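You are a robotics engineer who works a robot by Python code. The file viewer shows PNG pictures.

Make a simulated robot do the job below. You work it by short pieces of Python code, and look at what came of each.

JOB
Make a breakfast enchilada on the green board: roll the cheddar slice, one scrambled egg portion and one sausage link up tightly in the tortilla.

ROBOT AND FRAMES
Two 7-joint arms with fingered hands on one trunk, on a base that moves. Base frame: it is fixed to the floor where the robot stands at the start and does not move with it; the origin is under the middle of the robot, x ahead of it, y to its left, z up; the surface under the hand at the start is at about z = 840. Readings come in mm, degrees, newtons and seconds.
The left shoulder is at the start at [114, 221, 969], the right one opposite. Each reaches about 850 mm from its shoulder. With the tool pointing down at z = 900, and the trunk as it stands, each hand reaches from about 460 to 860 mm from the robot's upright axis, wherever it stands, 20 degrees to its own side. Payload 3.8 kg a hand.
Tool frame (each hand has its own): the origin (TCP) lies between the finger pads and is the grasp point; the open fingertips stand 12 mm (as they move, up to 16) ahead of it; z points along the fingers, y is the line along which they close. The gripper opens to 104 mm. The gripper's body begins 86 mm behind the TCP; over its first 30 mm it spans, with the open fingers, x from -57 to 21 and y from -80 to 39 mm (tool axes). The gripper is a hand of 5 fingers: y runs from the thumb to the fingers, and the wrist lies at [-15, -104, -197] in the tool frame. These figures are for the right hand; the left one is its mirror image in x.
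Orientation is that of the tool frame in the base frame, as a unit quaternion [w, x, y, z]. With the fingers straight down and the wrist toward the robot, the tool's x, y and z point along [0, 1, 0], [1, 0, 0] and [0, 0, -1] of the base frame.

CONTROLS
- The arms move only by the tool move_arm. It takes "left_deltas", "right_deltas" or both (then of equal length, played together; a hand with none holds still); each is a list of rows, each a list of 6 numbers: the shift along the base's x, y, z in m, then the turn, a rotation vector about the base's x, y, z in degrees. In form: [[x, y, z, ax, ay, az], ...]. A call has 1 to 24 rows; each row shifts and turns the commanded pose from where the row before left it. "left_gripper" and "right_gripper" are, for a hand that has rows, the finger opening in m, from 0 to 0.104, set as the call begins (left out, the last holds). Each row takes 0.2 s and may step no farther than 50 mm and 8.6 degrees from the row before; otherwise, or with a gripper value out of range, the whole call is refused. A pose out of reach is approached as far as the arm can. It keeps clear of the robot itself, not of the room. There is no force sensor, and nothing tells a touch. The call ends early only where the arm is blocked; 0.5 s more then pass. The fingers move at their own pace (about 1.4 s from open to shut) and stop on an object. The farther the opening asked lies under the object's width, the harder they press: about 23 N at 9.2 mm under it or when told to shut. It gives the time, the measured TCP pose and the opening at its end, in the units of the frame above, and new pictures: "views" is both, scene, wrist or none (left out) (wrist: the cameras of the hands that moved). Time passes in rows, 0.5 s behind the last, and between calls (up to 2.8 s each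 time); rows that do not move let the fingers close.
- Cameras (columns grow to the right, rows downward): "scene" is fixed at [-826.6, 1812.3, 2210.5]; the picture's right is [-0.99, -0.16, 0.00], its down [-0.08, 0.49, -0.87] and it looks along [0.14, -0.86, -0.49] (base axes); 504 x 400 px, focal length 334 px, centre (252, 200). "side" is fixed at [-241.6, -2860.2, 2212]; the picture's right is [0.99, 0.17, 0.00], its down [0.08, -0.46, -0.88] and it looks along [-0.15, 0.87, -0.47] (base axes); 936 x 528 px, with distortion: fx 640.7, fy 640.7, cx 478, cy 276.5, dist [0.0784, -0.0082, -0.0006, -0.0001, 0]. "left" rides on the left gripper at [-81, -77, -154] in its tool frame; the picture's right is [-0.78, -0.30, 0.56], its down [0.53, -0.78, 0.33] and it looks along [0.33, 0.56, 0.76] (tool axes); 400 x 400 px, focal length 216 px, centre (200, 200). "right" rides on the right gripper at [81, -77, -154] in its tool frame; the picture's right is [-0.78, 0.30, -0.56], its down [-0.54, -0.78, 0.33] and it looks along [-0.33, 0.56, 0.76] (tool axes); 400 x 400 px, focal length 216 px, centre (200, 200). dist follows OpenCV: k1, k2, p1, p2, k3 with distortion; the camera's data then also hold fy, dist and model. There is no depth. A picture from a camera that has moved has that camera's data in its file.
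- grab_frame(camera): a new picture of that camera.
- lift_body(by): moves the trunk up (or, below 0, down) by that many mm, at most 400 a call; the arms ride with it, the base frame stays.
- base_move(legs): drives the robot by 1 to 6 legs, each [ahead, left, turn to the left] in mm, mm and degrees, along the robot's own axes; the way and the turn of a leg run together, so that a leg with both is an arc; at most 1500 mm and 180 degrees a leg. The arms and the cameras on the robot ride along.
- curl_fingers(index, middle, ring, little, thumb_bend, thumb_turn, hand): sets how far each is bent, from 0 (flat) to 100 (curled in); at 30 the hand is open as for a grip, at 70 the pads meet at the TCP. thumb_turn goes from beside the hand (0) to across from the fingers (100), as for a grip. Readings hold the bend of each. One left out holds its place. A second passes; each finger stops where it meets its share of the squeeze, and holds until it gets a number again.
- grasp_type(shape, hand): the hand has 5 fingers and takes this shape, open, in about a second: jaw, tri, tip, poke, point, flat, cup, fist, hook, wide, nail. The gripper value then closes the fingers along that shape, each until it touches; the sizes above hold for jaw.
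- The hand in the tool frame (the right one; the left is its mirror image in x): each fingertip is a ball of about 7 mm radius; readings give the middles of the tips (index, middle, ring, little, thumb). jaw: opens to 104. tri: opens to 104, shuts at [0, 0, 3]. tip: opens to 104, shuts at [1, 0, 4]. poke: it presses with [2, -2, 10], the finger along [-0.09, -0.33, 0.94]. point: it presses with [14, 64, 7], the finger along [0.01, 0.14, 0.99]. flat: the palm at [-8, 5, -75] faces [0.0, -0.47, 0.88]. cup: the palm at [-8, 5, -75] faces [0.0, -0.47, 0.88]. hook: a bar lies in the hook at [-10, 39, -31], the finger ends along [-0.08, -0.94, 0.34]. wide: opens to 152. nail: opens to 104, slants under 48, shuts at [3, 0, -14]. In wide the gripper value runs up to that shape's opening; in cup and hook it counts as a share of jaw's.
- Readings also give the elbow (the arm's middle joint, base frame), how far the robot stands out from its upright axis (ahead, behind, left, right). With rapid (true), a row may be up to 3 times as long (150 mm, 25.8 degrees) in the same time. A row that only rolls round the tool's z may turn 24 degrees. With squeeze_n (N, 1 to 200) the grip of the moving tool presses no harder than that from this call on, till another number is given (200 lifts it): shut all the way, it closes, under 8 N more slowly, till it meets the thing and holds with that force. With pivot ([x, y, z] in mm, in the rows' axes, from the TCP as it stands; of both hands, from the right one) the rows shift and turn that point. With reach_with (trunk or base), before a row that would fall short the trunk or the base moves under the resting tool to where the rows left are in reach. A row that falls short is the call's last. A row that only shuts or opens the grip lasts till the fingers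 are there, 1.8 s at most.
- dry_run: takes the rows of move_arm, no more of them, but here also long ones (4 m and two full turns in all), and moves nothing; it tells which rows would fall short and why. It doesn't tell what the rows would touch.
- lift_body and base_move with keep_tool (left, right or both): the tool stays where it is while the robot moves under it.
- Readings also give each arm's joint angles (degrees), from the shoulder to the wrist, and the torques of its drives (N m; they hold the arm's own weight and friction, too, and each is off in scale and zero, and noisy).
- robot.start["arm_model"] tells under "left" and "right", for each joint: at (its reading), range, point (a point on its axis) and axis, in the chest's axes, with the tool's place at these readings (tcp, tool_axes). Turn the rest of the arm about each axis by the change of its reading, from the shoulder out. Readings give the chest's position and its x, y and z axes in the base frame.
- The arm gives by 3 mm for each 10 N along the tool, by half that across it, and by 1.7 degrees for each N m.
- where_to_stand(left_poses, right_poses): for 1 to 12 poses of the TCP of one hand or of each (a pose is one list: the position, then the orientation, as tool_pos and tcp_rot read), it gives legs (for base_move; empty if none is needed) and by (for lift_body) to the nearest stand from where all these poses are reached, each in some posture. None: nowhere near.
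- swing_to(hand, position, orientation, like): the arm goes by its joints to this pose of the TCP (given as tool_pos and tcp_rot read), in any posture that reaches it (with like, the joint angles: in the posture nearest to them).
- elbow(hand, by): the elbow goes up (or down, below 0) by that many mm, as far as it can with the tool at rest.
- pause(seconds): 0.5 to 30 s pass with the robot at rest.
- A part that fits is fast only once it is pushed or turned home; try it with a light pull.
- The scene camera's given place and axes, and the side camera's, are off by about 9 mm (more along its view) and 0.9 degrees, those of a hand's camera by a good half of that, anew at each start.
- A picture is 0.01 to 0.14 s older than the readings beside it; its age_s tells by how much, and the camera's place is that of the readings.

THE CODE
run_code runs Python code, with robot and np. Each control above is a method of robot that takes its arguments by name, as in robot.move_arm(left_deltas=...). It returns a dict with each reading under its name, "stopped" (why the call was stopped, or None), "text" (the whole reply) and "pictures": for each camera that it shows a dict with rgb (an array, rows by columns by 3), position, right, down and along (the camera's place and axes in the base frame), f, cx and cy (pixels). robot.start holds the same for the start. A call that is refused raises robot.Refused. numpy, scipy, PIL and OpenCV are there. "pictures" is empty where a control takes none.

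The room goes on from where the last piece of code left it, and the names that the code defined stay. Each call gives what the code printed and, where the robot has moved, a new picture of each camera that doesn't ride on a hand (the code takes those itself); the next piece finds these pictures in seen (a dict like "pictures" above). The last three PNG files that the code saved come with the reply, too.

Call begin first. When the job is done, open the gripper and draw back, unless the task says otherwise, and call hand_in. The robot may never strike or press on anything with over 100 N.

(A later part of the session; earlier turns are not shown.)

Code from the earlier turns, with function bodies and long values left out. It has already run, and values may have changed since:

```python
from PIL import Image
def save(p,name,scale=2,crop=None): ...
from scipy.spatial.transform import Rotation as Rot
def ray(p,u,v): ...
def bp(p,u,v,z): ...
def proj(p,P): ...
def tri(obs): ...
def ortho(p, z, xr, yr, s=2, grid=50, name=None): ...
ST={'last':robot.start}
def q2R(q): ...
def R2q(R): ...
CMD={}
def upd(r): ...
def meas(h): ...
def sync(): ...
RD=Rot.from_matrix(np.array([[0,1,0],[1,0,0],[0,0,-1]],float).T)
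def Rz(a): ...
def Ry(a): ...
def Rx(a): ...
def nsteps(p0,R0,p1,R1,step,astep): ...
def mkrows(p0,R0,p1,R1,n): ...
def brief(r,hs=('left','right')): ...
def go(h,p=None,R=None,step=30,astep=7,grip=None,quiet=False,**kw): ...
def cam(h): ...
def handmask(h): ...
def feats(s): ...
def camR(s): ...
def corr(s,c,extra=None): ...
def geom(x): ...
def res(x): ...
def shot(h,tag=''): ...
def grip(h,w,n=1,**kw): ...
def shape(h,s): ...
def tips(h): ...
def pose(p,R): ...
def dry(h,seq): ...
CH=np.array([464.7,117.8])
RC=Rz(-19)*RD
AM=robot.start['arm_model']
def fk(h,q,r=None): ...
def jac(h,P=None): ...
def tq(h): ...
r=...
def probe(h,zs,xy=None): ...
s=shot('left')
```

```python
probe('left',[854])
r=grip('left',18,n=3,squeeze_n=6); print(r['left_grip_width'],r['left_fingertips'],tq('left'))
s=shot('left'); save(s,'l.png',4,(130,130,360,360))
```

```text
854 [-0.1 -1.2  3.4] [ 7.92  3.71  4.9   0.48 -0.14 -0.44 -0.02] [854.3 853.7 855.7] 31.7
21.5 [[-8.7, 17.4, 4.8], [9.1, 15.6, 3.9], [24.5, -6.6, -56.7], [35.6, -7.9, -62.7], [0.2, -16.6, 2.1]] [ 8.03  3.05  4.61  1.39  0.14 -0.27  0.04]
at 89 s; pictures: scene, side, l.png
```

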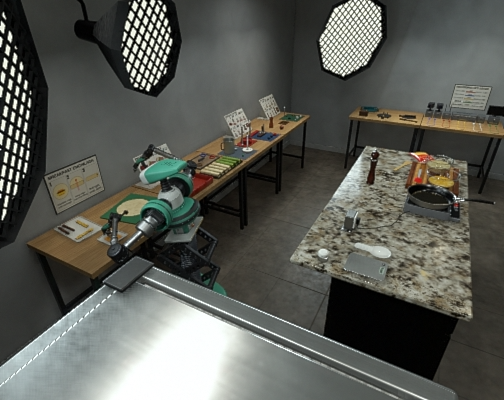

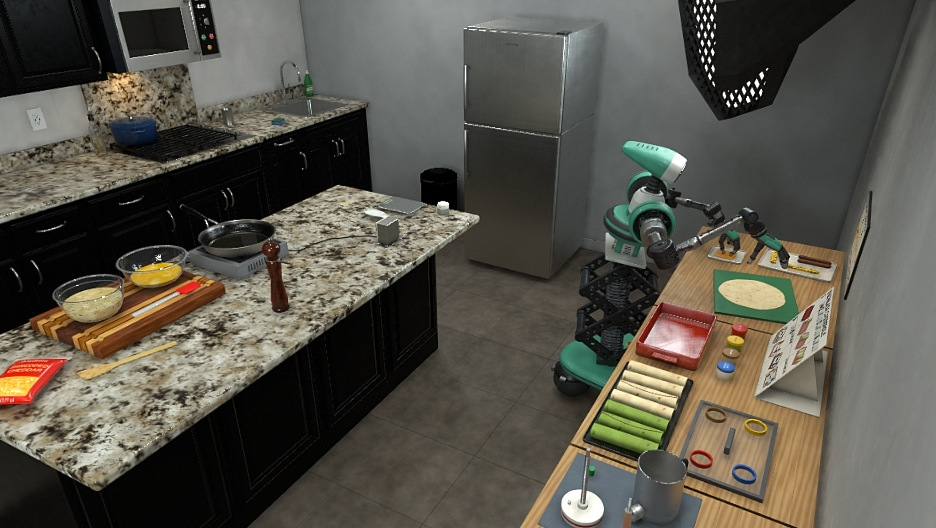

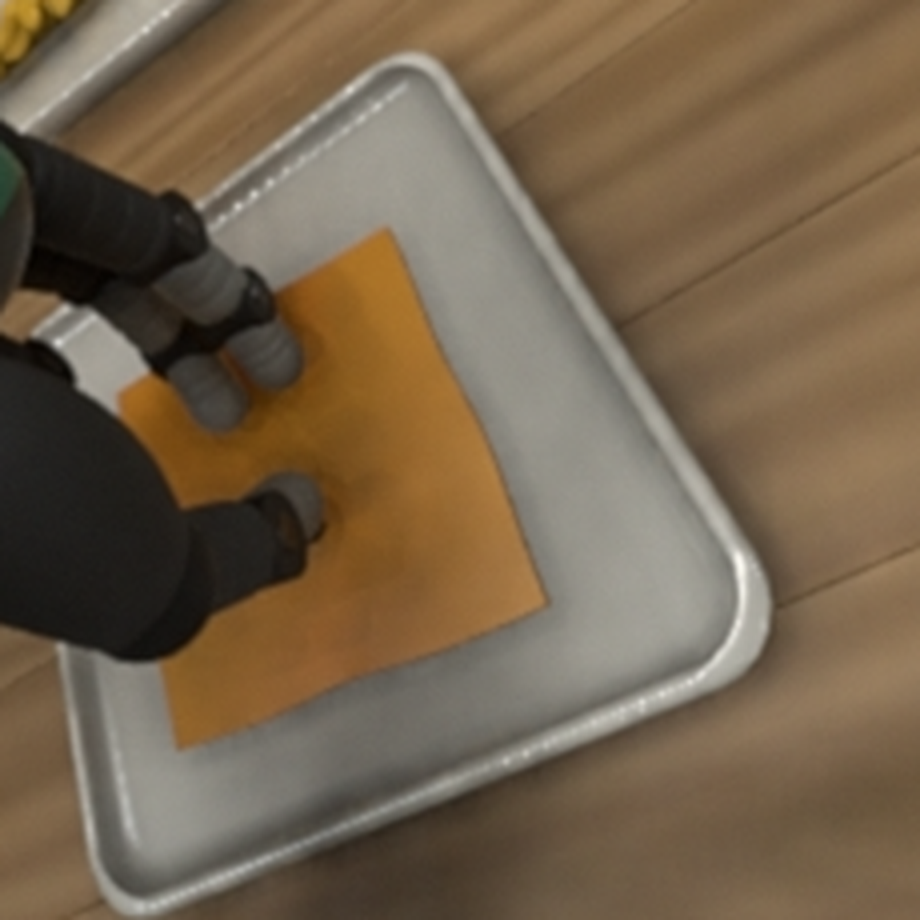

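```python
go('left',[*CH,872],RC)
grip('left',60)
s=shot('left'); ortho(s,846,(380,560),(30,210),5,grid=20,name='o.png')
print(np.round(tips('left'),1))
```

```text
left pos [464.9 118.  875.7] err [0.2 0.2 3.7] aerr [ 0.3 -0.2  0. ] w 19.6 t 90.1 stop None
[[496.5  98.7 870.8]
 [503.1 114.4 871.5]
 [467.  143.3 931.3]
 [469.7 154.3 937.5]
 [428.2 130.7 871.7]]
at 91 s; pictures: scene, side, o.png
```

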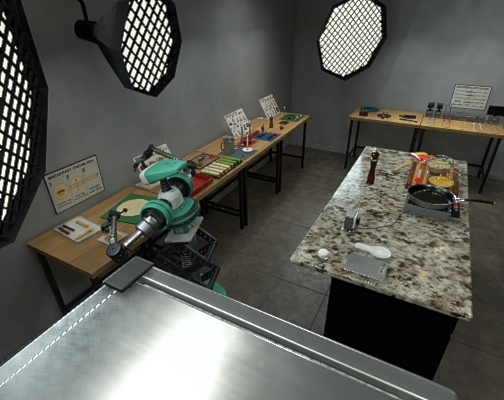

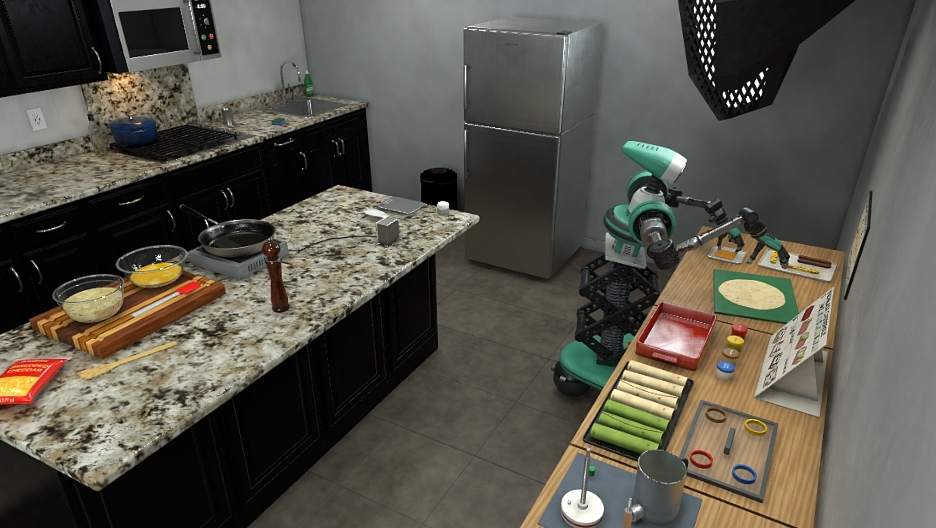

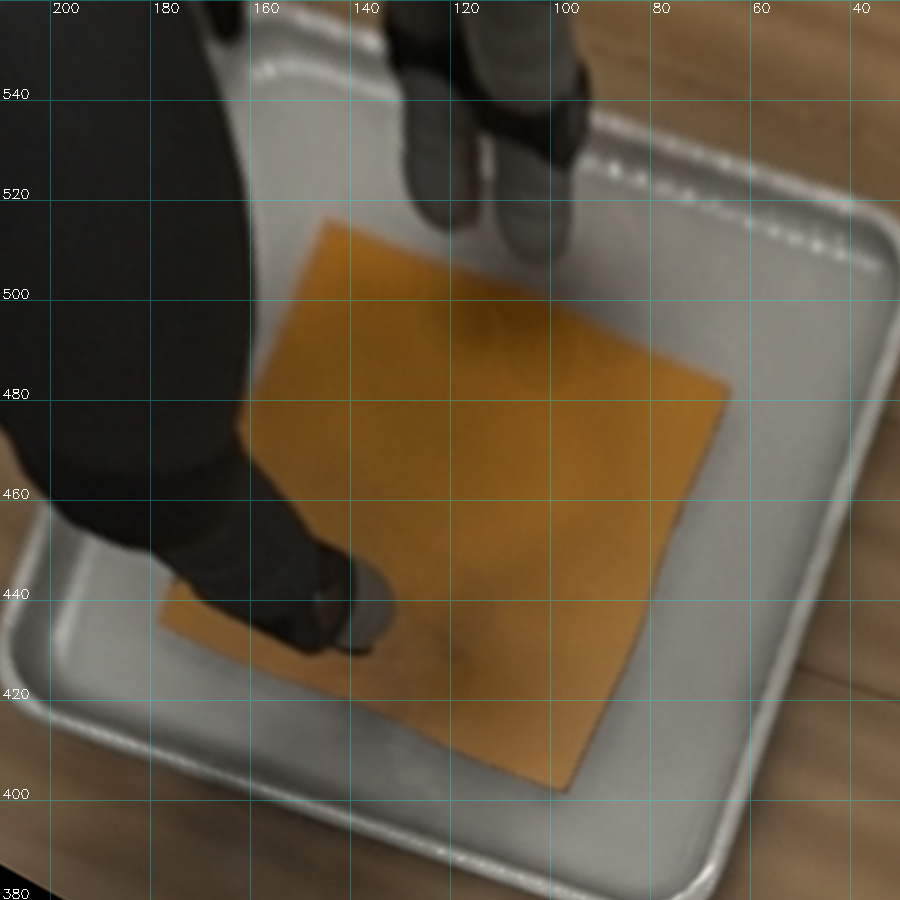

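```python
CH=np.array([459.3,121.2]); RC=Rz(-22)*Ry(-1.5)*RD
go('left',[*CH,864],RC)
probe('left',[858,856,855,854])
s0=shot('left')
r=grip('left',45,n=3,squeeze_n=6); print(r['left_grip_width'],r['left_fingertips'],tq('left'))
s=shot('left')
def side(ss,name,scale=4,crop=(130,130,360,360)):
    ims=[Image.fromarray(x['rgb']).crop(crop) if crop else Image.fromarray(x['rgb']) for x in ss]
    ims=[i.resize((int(i.width*scale),int(i.height*scale)),Image.LANCZOS) for i in ims]
    Image.fromarray(np.hstack([np.array(i) for i in ims])).save(name)
side([s0,s],'l.png',3)
```

```text
left pos [458.8 120.5 866.2] err [-0.5 -0.7  2.2] aerr [ 0.2 -0.1 -0. ] w 57.4 t 92.0 stop None
858 [-0.1 -1.6  1.4] [ 9.53  2.43  6.9   1.86 -0.52  0.49  0.17] [855.8 856.5 854.7] 57.4
856 [0.3 0.3 3.2] [ 8.26  2.51  5.52  1.14 -0.45  0.21  0.09] [855.7 856.4 854.4] 57.3
855 [0.3 0.1 3.9] [ 8.36  2.48  4.91  0.91 -0.2   0.03  0.03] [855.3 856.  854.2] 57.3
854 [-0.4 -0.3  5.8] [ 7.47  2.36  4.56  1.16 -0.15 -0.08  0.1 ] [856.2 856.9 856.8] 60.3
43.5 [[-10.0, 30.2, 3.3], [9.0, 28.9, 4.8], [24.9, -6.4, -55.8], [36.2, -7.4, -61.9], [-0.2, -30.4, 3.8]] [ 7.82  2.29  4.63  0.55 -0.2   0.07  0.06]
at 96 s; pictures: scene, side, l.png
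```

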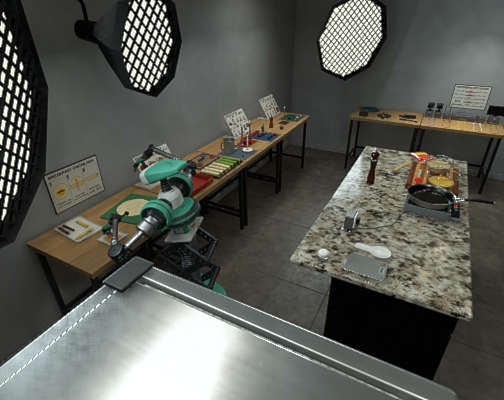

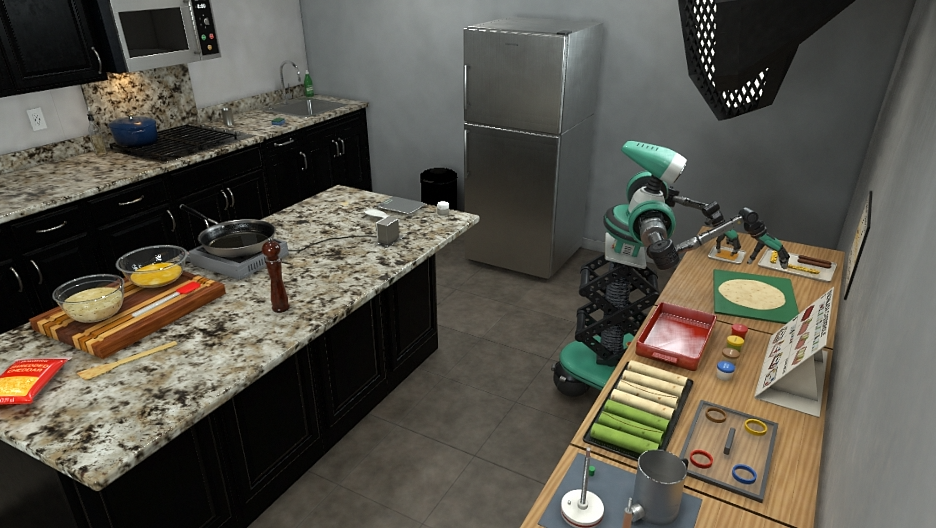

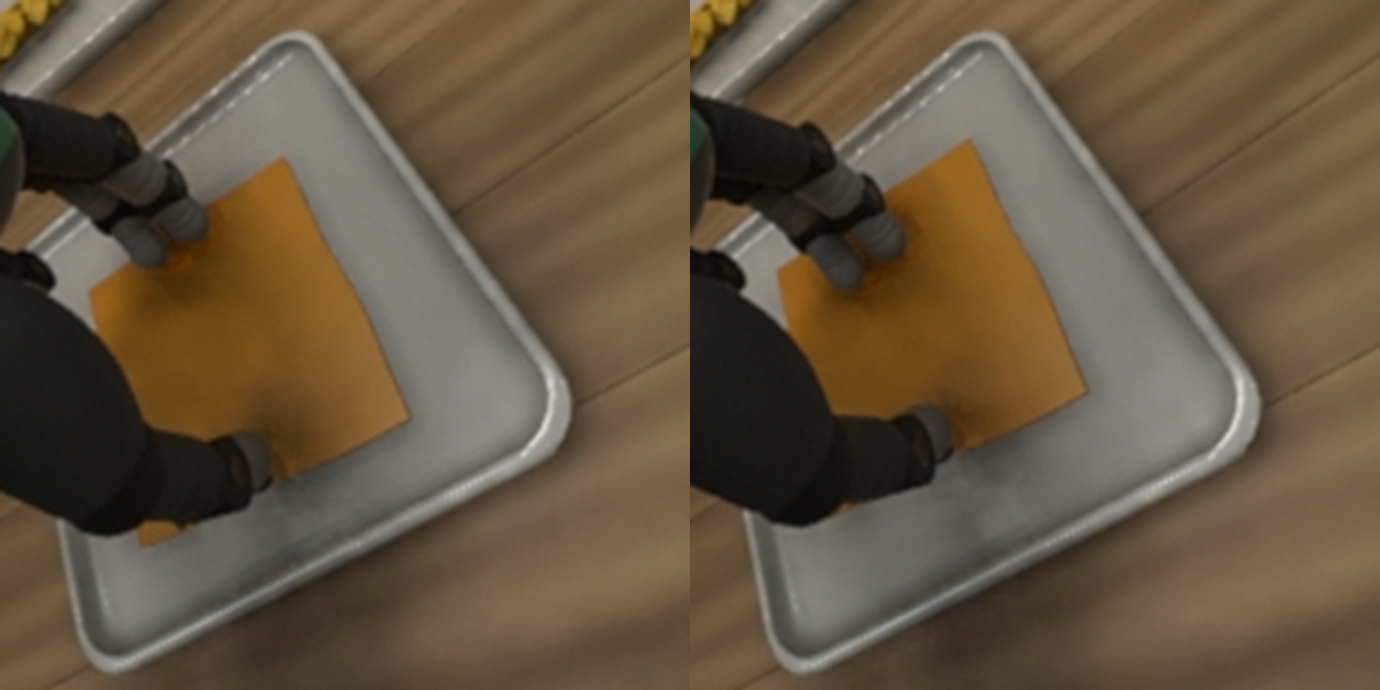

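```python
go('left',[*CH,872],RC)
grip('left',96)
s=shot('left'); ortho(s,846,(380,560),(30,210),5,grid=20,name='o.png')
print(np.round(tips('left'),1))
```

```text
left pos [458.9 121.6 874.5] err [-0.4  0.4  2.5] aerr [ 0.1 -0.  -0. ] w 44.1 t 97.0 stop None
[[506.9  92.4 871.3]
 [513.  109.3 871.9]
 [460.  147.7 928.8]
 [463.8 159.3 935.6]
 [408.  142.2 869.3]]
at 98 s; pictures: scene, side, o.png
```

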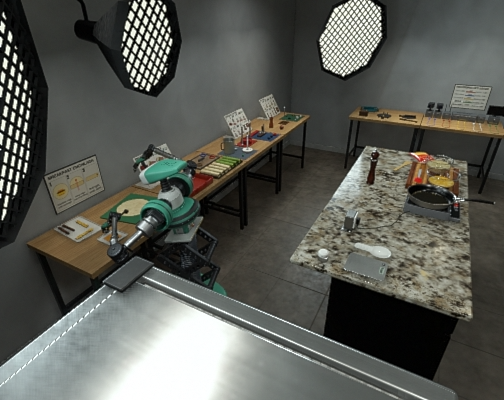

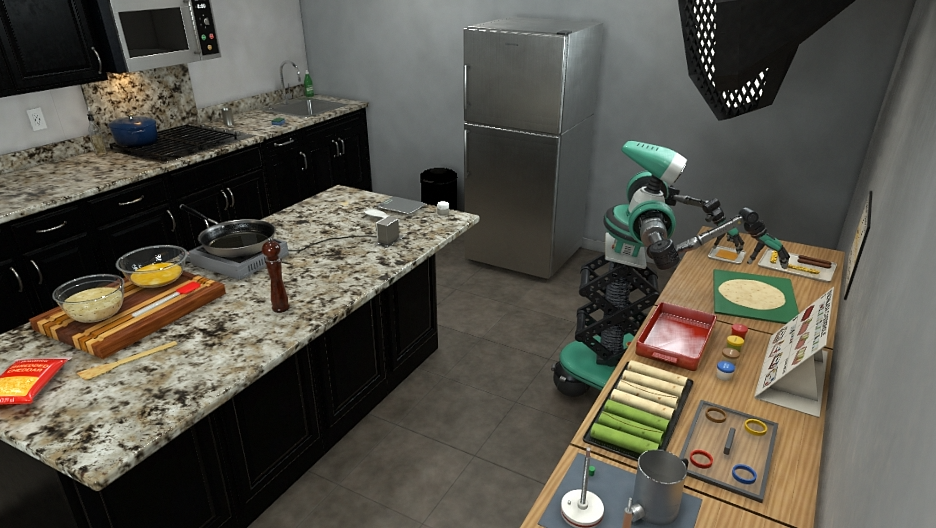

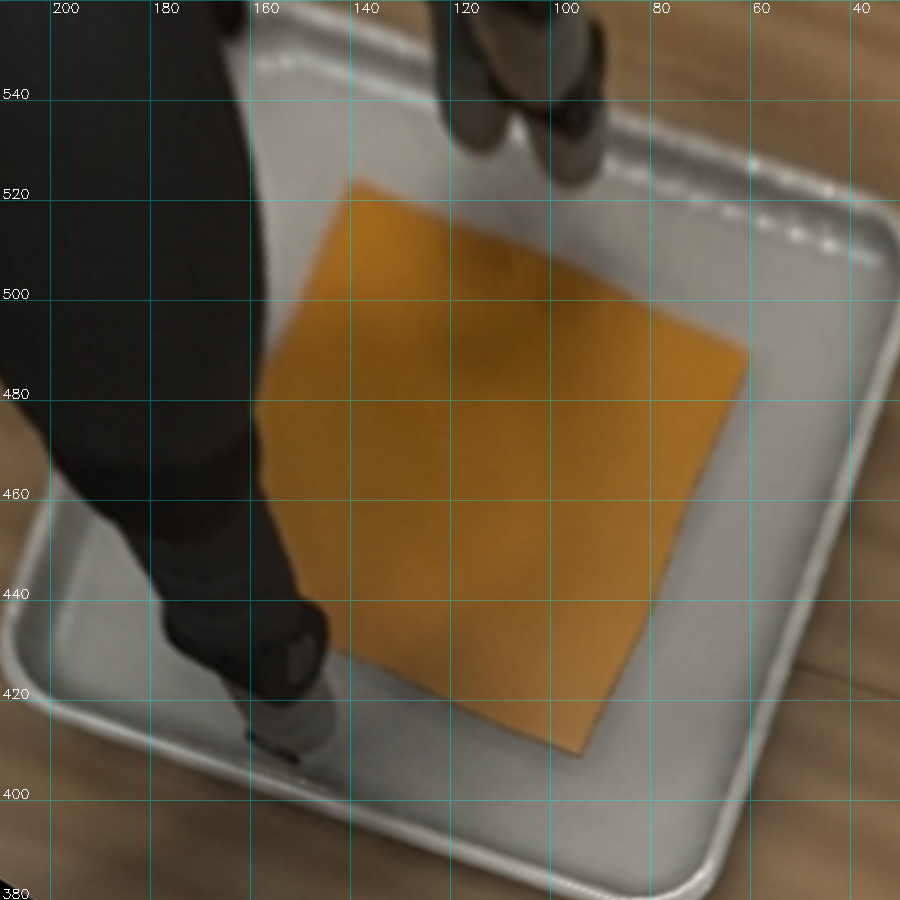

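```python
CH=np.array([468.3,116.3]); RC=Rz(-22)*Ry(-0.7)*RD
go('left',[*CH,862],RC)
probe('left',[858,856,855,854,853,852,851])
s=shot('left'); side([s],'l.png',4)
print(np.round(tips('left'),1))
```

```text
left pos [467.5 115.8 863.2] err [-0.8 -0.5  1.2] aerr [ 0.4 -0.1 -0. ] w 96.0 t 98.5 stop None
858 [ 0.  -0.1  1.7] [ 9.62  2.63  6.79  1.69 -0.51  0.51  0.13] [856.1 856.8 855.7] 96.0
856 [-0.6  0.7  1.8] [ 9.75  2.22  6.77  1.9  -0.51  0.51  0.15] [854.2 854.9 853.8] 96.0
855 [-0.7  0.6  2.9] [10.16  2.28  6.83  2.08 -0.44  0.43  0.14] [854.3 855.  853.9] 96.0
854 [0.2 0.  2.6] [ 9.58  1.95  6.67  1.93 -0.42  0.36  0.11] [853.  853.7 852.6] 96.0
853 [ 0.4 -0.1  3.3] [ 8.63  2.27  5.86  1.52 -0.38  0.34  0.15] [852.8 853.4 852.2] 95.9
852 [ 0.5 -0.2  4.1] [ 7.86  1.92  4.83  0.96 -0.21  0.2   0.15] [852.8 853.4 851.8] 96.1
851 [0.1 0.2 3.6] [ 7.63  2.52  4.3   1.15  0.13 -0.15  0.11] [851.3 852.  850.3] 96.2
[[516.2  87.1 851.3]
 [522.4 104.  852. ]
 [469.7 142.1 909.3]
 [473.6 153.7 916.2]
 [416.  138.3 850.3]]
at 101 s; pictures: scene, side, l.png
```

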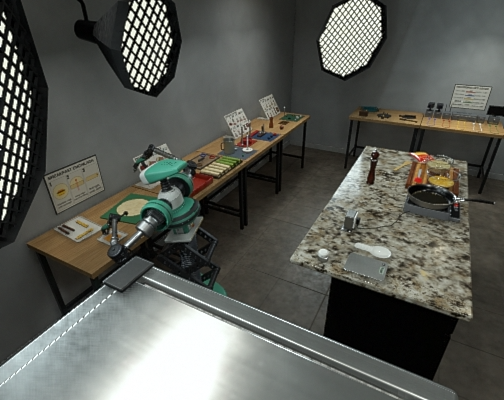

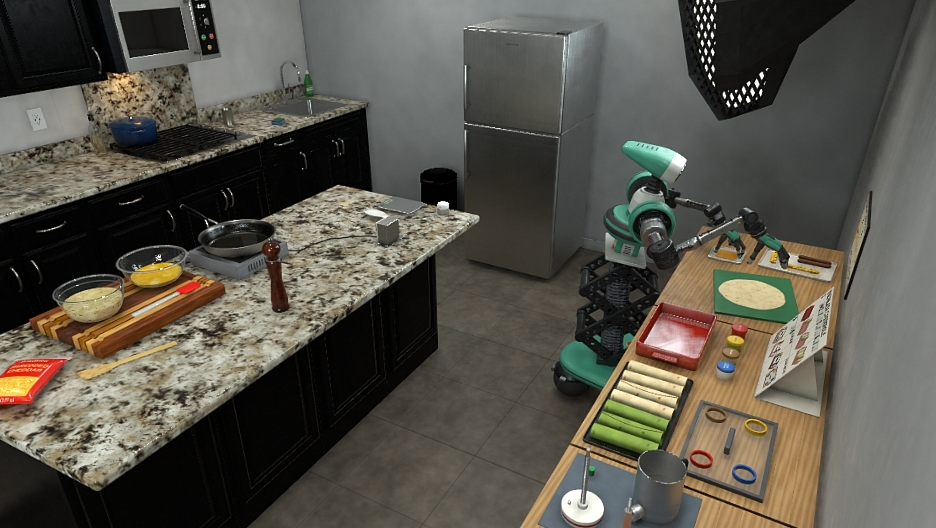

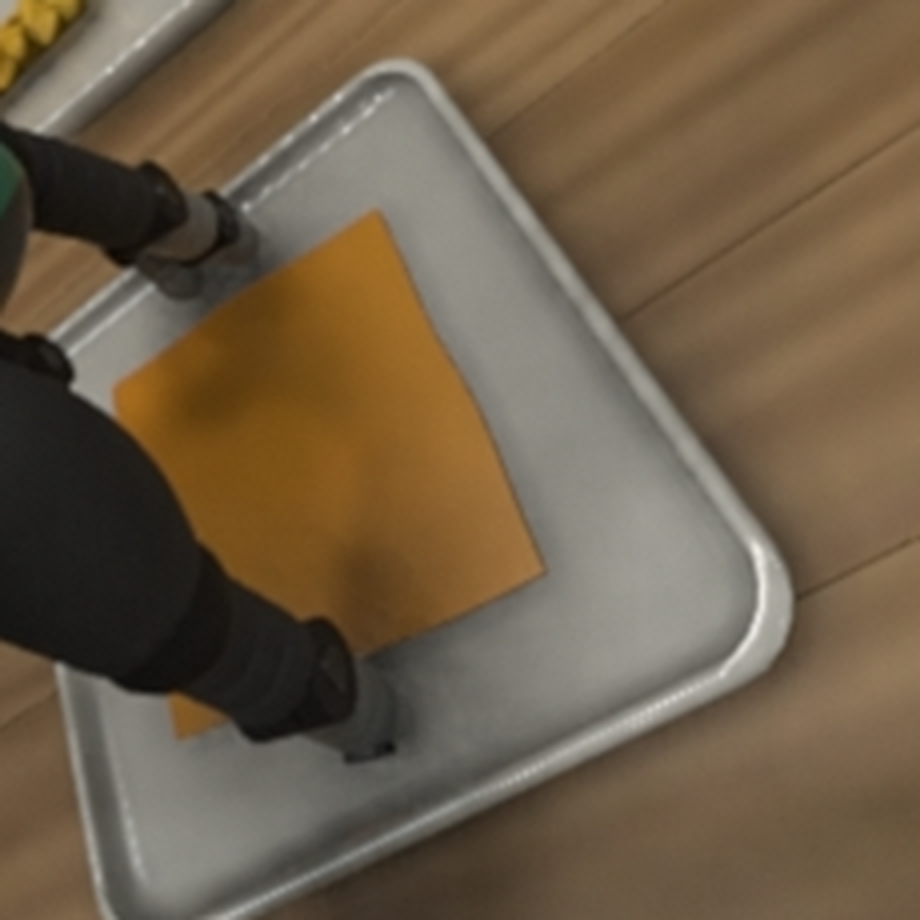

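```python
probe('left',[852.3])
ss=[]
for w in [84,74]:
    r=grip('left',w,n=3,squeeze_n=10); print(r['left_grip_width'],r['left_fingertips'],tq('left'))
    ss.append(shot('left'))
side(ss,'l.png',3)
```

```text
852.3 [0.2 0.1 2.4] [8.28 1.96 4.84 1.1  0.07 0.02 0.05] [851.4 852.1 850.4] 96.2
83.6 [[-8.6, 44.1, 5.1], [8.8, 45.5, 4.4], [25.7, -7.1, -57.8], [36.3, -7.5, -63.4], [-0.1, -50.0, 4.5]] [ 8.64  1.96  5.4   0.97 -0.47  0.28  0.04]
64.0 [[-9.0, 36.1, 4.2], [9.0, 38.7, 4.3], [24.5, -6.0, -61.8], [37.4, -7.0, -68.0], [-0.2, -43.5, 3.8]] [ 7.76  3.04  4.98  1.11 -0.42  0.18  0.14]
at 104 s; pictures: scene, side, l.png
```

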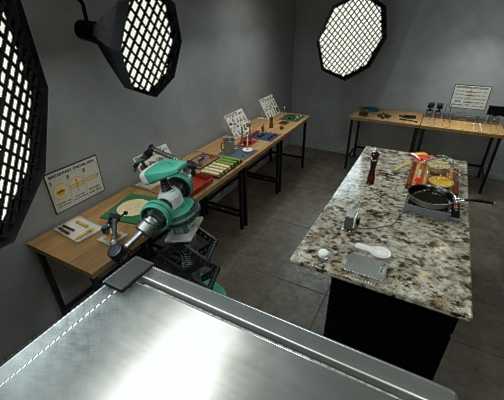

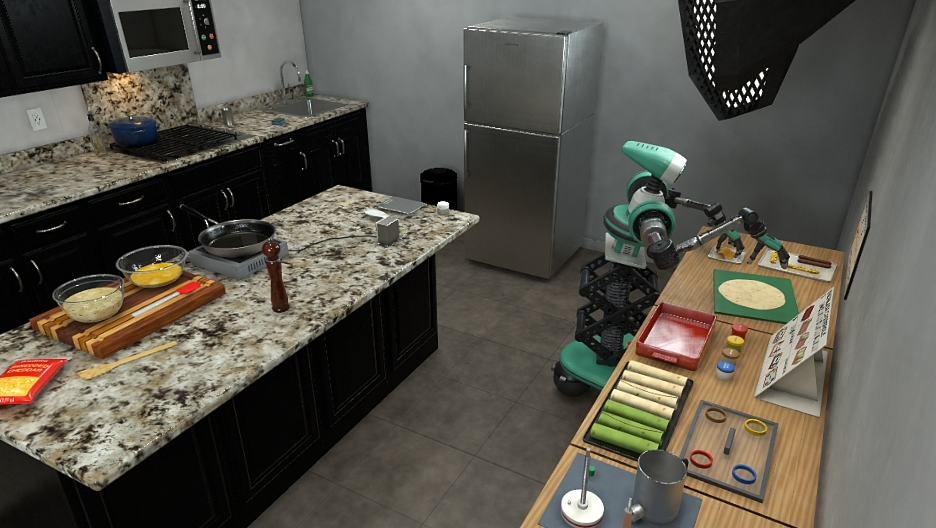

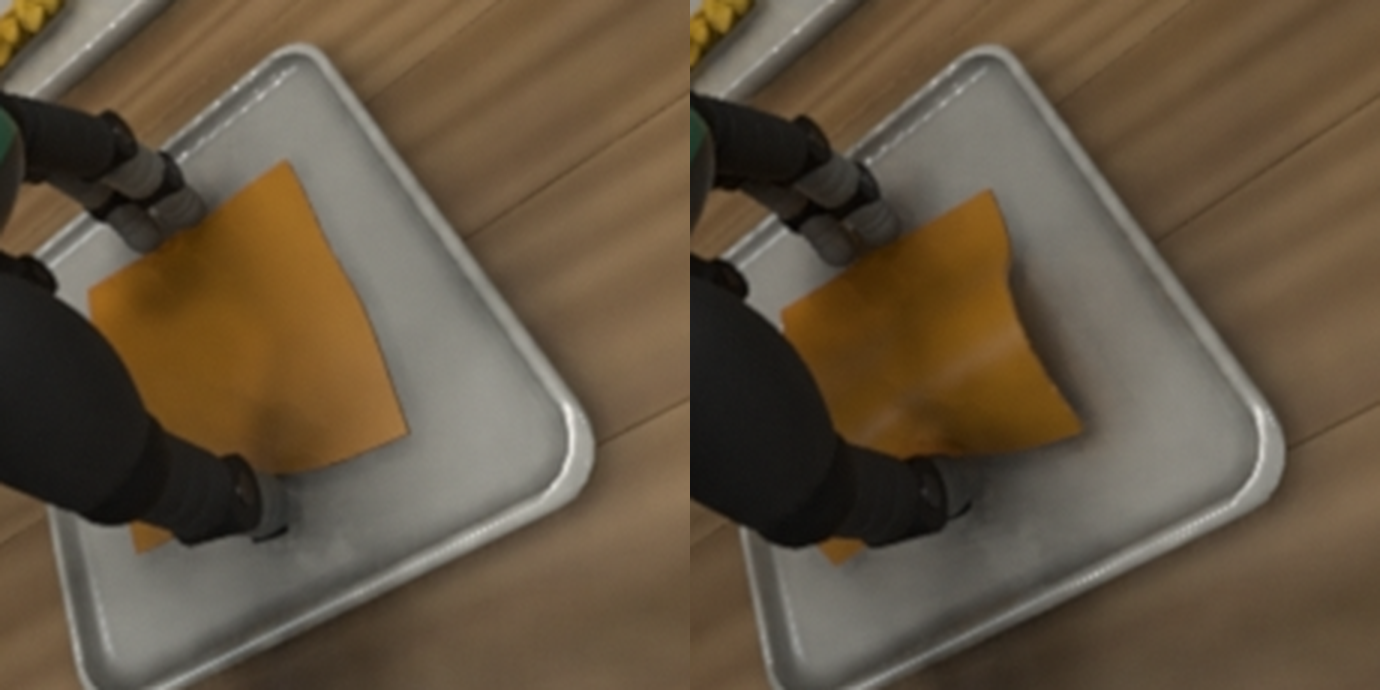

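```python
probe('left',[853.2])
ss=[]
for w in [50,32,18]:
    r=grip('left',w,n=3,squeeze_n=5); print(r['left_grip_width'],r['left_fingertips'],tq('left'))
    ss.append(shot('left'))
side(ss,'l.png',2.6)
```

```text
853.2 [-0.6  0.2  3.5] [ 8.44  2.05  4.96  1.31 -0.37  0.06  0.12] [852.6 852.8 852.4] 63.5
48.0 [[-8.7, 27.7, 3.9], [9.2, 28.8, 2.7], [24.9, -6.2, -61.9], [35.5, -6.9, -69.1], [0.3, -34.8, 2.7]] [ 8.35  2.15  5.34  0.78 -0.61  0.48  0.12]
31.1 [[-9.0, 17.7, 2.3], [8.8, 19.5, 3.2], [24.9, -6.2, -61.9], [36.6, -7.2, -68.9], [0.5, -23.1, 1.3]] [ 8.86  2.7   5.55  1.02 -0.43  0.27  0.1 ]
18.8 [[-8.2, 12.0, 2.6], [9.5, 14.2, 2.7], [25.2, -4.7, -65.1], [36.2, -6.2, -69.3], [-0.3, -16.6, 2.2]] [ 8.35  2.89  5.61  1.32 -0.37  0.22  0.11]
at 108 s; pictures: scene, side, l.png
```

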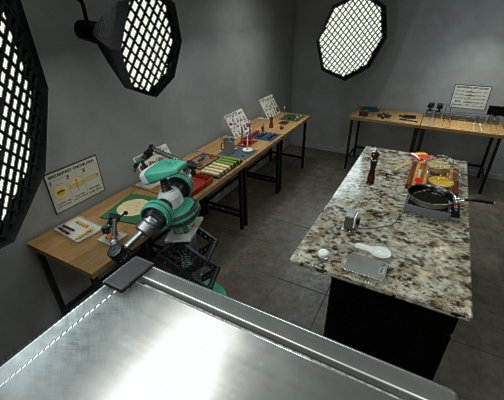

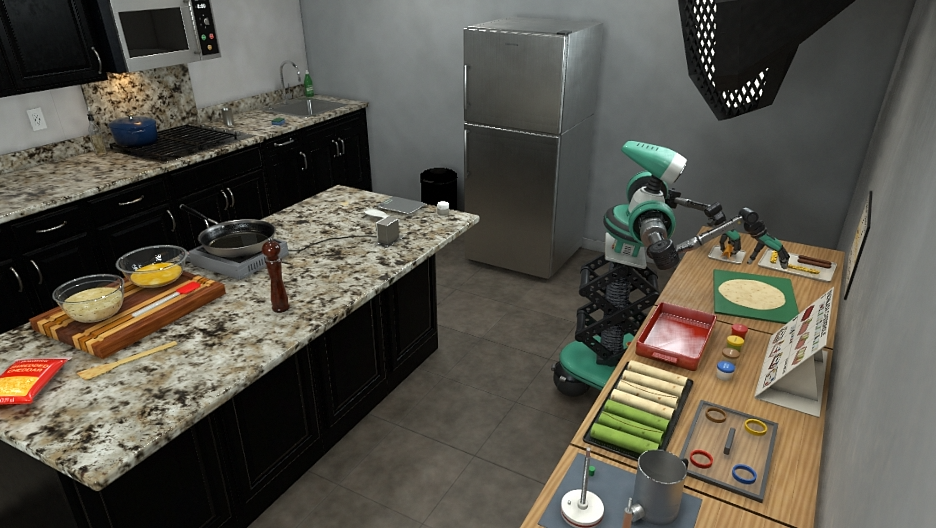

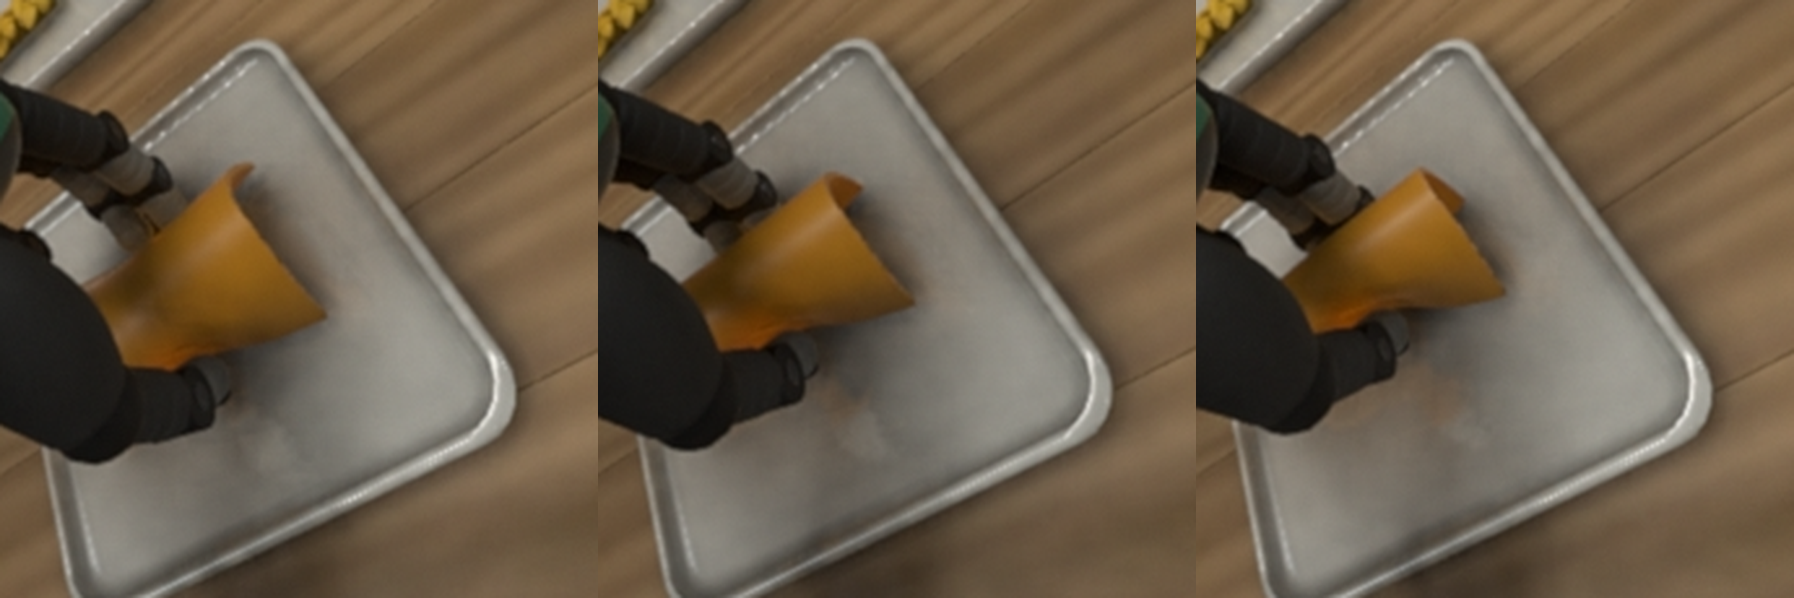

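```python
ss=[]
r=grip('left',2,n=5,squeeze_n=3); print(r['left_grip_width'],r['left_fingertips'],tq('left'))
ss.append(shot('left'))
r=go('left',[*CH,880],None,step=5); ss.append(shot('left')); print(r['left_fingertips'])
side(ss,'l.png',3)
```

```text
8.3 [[-9.1, 6.9, 5.1], [9.0, 8.6, 2.9], [25.4, -5.8, -60.8], [35.5, -6.6, -66.5], [0.3, -14.4, 2.7]] [ 8.71  2.38  5.1   0.77 -0.37  0.17  0.09]
left pos [467.4 115.2 882.1] err [-0.9 -1.1  2.1] aerr [ 0.3 -0.3  0.1] w 4.6 t 111.6 stop None
[[-6.9, 5.0, 4.0], [9.1, 5.7, 2.9], [25.4, -5.8, -60.8], [35.5, -6.6, -66.5], [-0.7, -10.9, 1.4]]
at 112 s; pictures: scene, side, l.png
```

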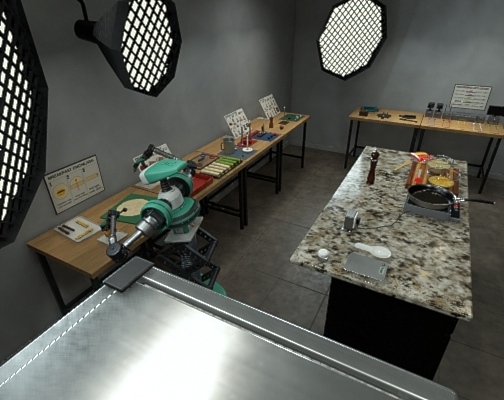

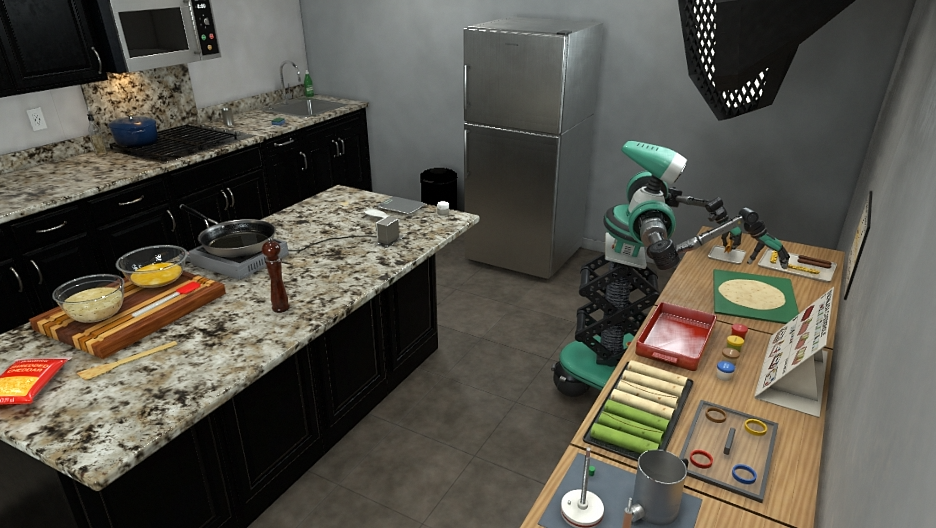

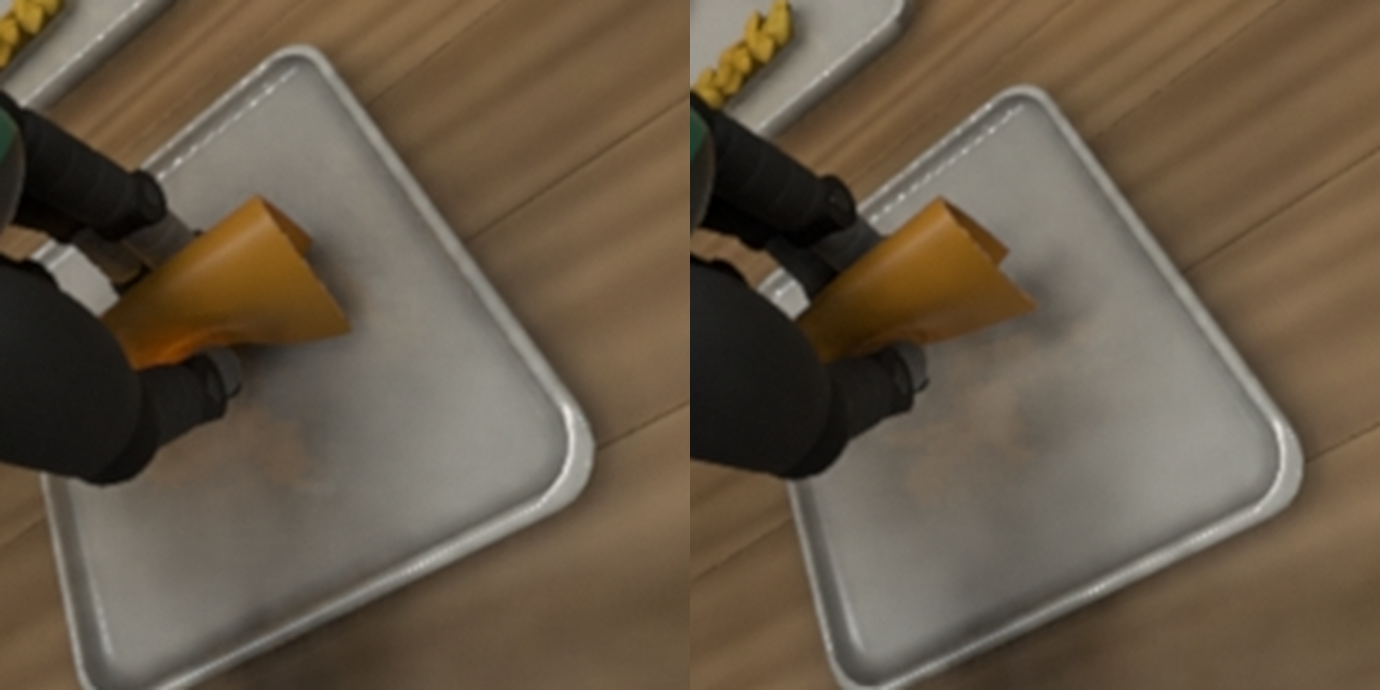

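```python
HD=-7.0
C0=np.array([502.,-276.]); U=np.array([np.cos(np.radians(HD)),np.sin(np.radians(HD))]); V=np.array([-U[1],U[0]])
def W(u,v,z): return np.r_[C0+u*U+v*V,z]
def UV(P):
    P=np.asarray(P,float); d=P[...,:2]-C0; return np.stack([d@U,d@V,P[...,2]],-1)
go('right',[520,-520,1080],RD)
go('left',[*CH,915],None,step=10)
r=go('left',W(-25,0,915),Rz(HD)*RD,step=20)
s1=shot('left')
r=go('left',W(-25,0,872),None,step=10); print(r['left_joint angles'],r['left_elbow'])
s2=shot('left'); s3=shot('right')
side([s1,s2,s3],'l.png',1.6,None)
```

```text
right pos [ 519.1 -518.5 1086.1] err [-0.9  1.5  6.1] aerr [ 0.2 -0.6 -0.3] w 103.6 t 112.7 stop None
left pos [468.1 116.8 915.6] err [-0.2  0.5  0.6] aerr [ 0.3 -0.2  0.1] w 4.6 t 113.9 stop None
left pos [ 475.  -274.1  918.4] err [-2.2 -1.1  3.4] aerr [-0.1 -0.2  0.2] w 4.6 t 118.8 stop None
left pos [ 476.3 -273.1  881.1] err [-0.9 -0.1  9.1] aerr [-0.1 -0.1  0.2] w 4.6 t 120.4 stop None
[91.9, -23.3, -88.5, 61.6, 44.6, -83.3, 80.0] [315.4, 78.8, 1077.9]
at 121 s; pictures: scene, side, l.png
```

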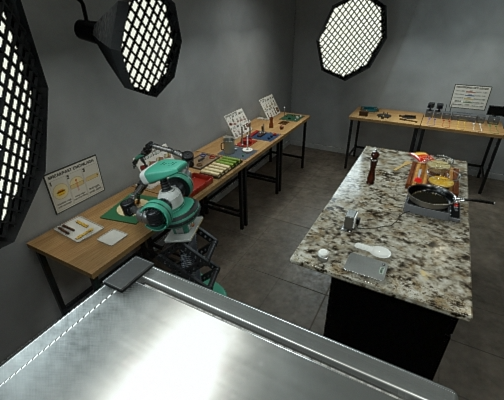

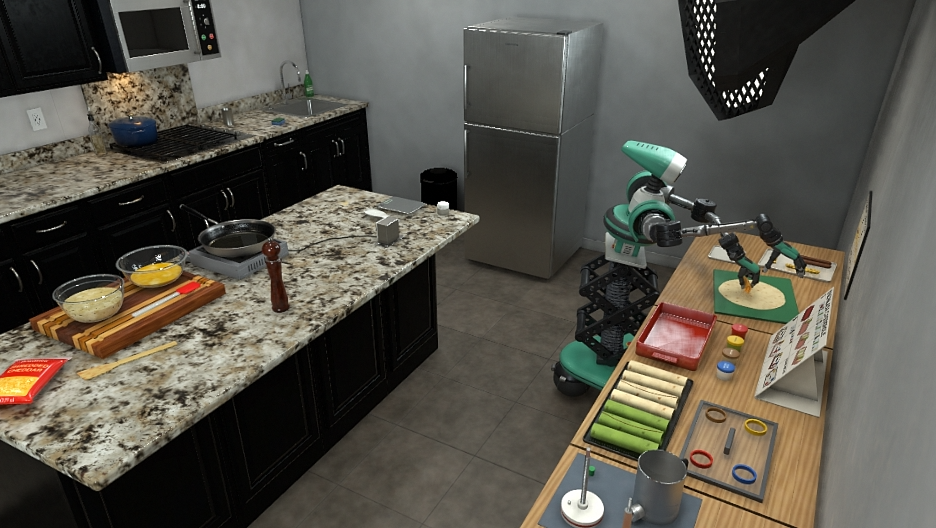

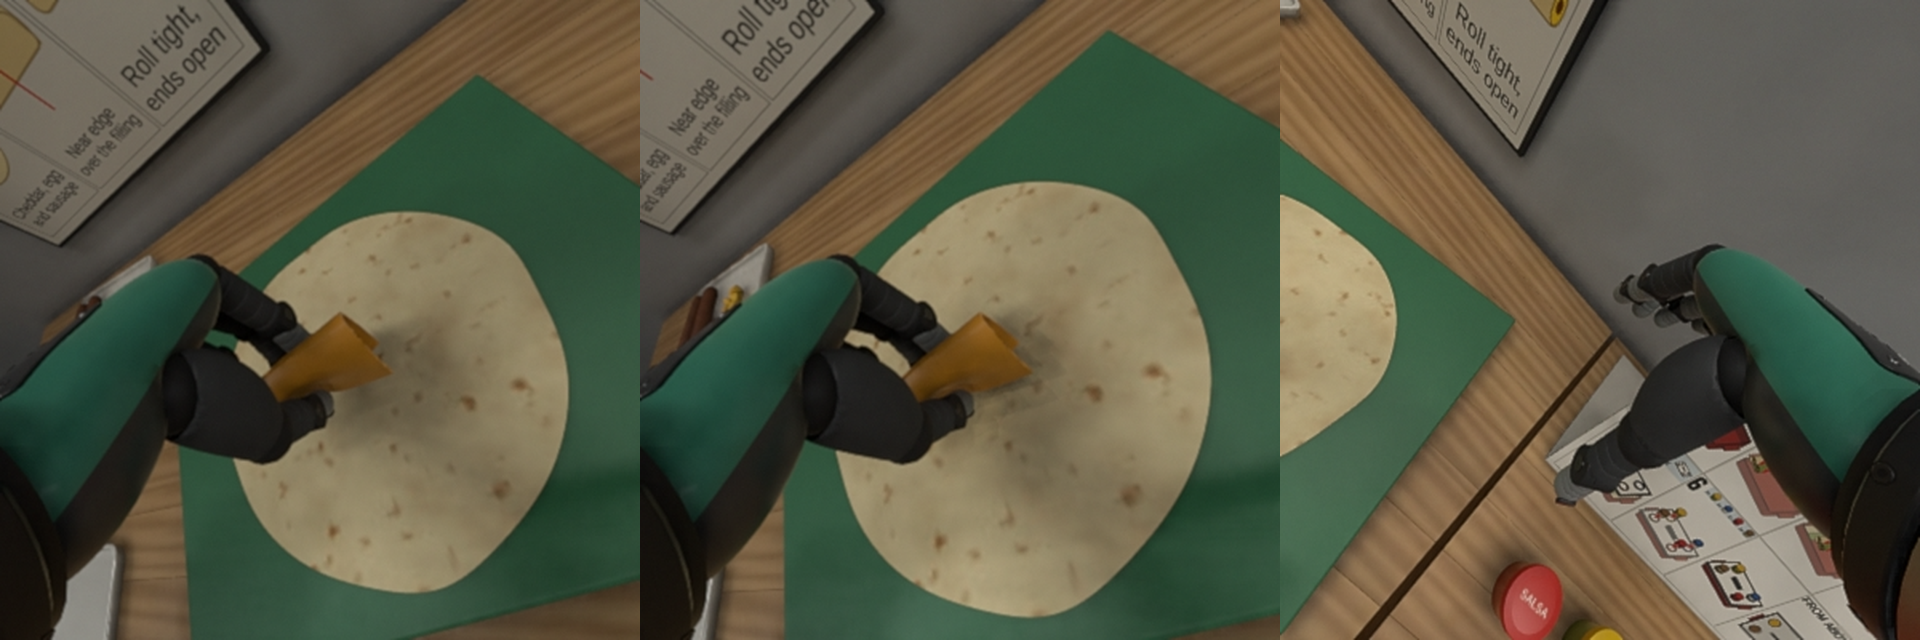

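```python
r=go('right',[420,-470,1120],Rz(20)*RD); print(r['text'])
s=shot('right'); save(s,'r.png',2)
```

```text
right pos [ 415.7 -467.5 1121.9] err [-4.3  2.5  1.9] aerr [ 0.1 -0.5 -0.2] w 103.7 t 122.4 stop None
time_s: 122.4
left_tool_pos: [476.2, -273.3, 881.0]
left_tcp_rot: [0.002, 0.748, 0.664, 0.001]
left_grip_width: 4.6
left_shape: tri
left_bend: [70.0, 70.0, 99.0, 100.0, 66.0, 100.0]
left_fingertips: [[-6.9, 5.0, 4.0], [9.1, 5.7, 2.9], [25.4, -5.8, -60.8], [35.5, -6.6, -66.5], [-0.7, -10.9, 1.4]]
left_joint angles: [92.6, -23.3, -88.1, 62.1, 44.7, -83.8, 80.0]
left_joint torques: [12.61, -2.86, 6.33, 0.15, -0.72, 0.01, 0.13]
left_elbow: [314.1, 78.0, 1078.7]
right_tool_pos: [415.7, -467.5, 1121.9]
right_tcp_rot: [0.003, 0.575, 0.818, 0.003]
right_grip_width: 103.7
right_shape: jaw
right_bend: [30.0, 30.0, 30.0, 30.0, 30.0, 97.0]
right_fingertips: [[5.7, 58.1, 3.1], [-10.8, 59.2, 4.4], [-28.0, 58.6, 0.1], [-42.8, 57.2, -19.8], [0.4, -59.4, 1.9]]
right_joint angles: [29.4, 77.4, 29.1, 99.9, 92.0, -102.5, -9.5]
right_joint torques: [6.84, 10.69, 5.97, 1.36, 0.13, 0.62, 0.03]
right_elbow: [102.4, -509.4, 1073.5]
right joints allow a turn about the tool's z of: [170.0, -90.0]
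trunk travel left (down, up): [-195.0, 261.0]
robot x, y, heading: [-1.1, 0.4, 0.1]
stands out: [526.0, 316.0, 306.0, 567.0]
chest position: [22.8, -0.1, 1119.4]
chest axes: [[0.9833, 0.0, -0.182], [0.0, 1.0, 0.0002], [0.182, -0.0002, 0.9833]]
at 122 s; pictures: scene, side, r.png
```

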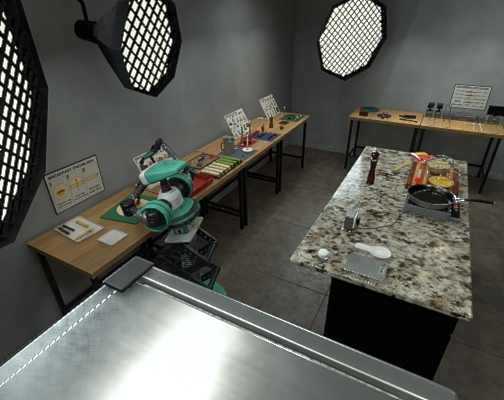

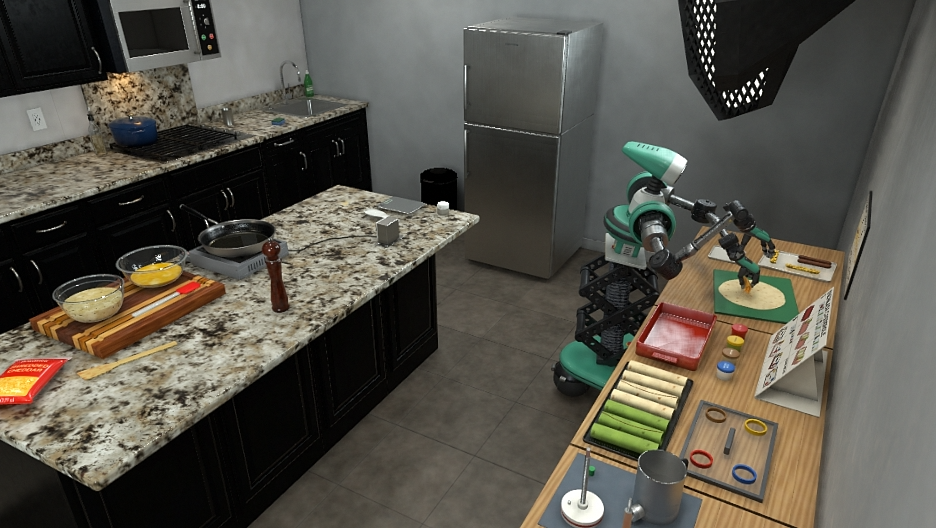

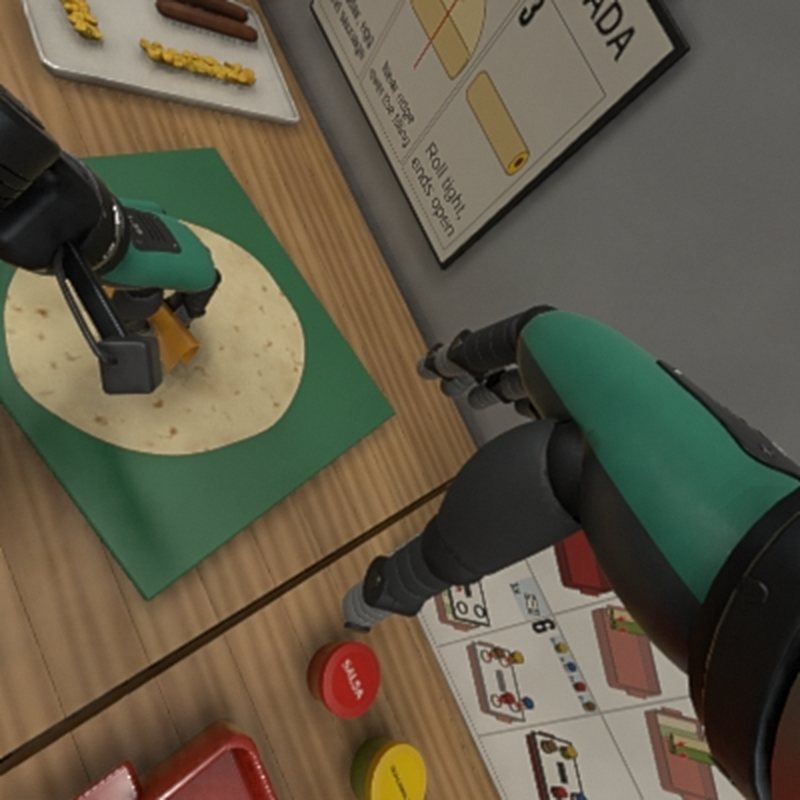

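```python
def fix(h): CMD[h]=meas(h)
fix('left'); fix('right')
go('left',W(-25,0,871),Rz(HD)*RD,step=5)
probe('left',[868,866.5,865.5])
ss=[]
for w in [25,50]:
    r=grip('left',w,n=3); print(r['left_grip_width'],r['left_fingertips'],tq('left'))
    ss.append(shot('left'))
side(ss,'l.png',3)
```

```text
left pos [ 476.6 -271.1  870. ] err [-0.6  1.9 -1. ] aerr [ 0.6 -0.   0.1] w 4.6 t 123.3 stop None
868 [-0.8  1.8  0.2] [12.44 -3.23  6.31  0.11 -0.76  0.06  0.13] [864.1 865.4 866.8] 4.6
866.5 [-0.5  1.9  0.1] [12.28 -3.31  5.95  0.4  -0.8   0.02  0.18] [862.5 863.8 865.2] 4.6
865.5 [-1.1  2.9  0.1] [12.41 -3.16  6.22 -0.11 -0.54  0.02  0.09] [861.5 862.8 864.2] 4.6
24.7 [[-8.8, 20.6, 4.3], [8.5, 20.1, 3.9], [25.0, -7.1, -56.3], [36.9, -7.7, -62.0], [-0.8, -19.7, 2.4]] [12.11 -2.87  5.77  0.27 -0.57 -0.04  0.12]
51.6 [[-9.0, 32.5, 4.3], [9.2, 32.6, 3.9], [25.0, -7.1, -56.3], [36.9, -7.7, -62.0], [0.6, -34.1, 3.3]] [12.53 -2.87  6.08  0.03 -0.7   0.03  0.11]
at 128 s; pictures: scene, side, l.png
```

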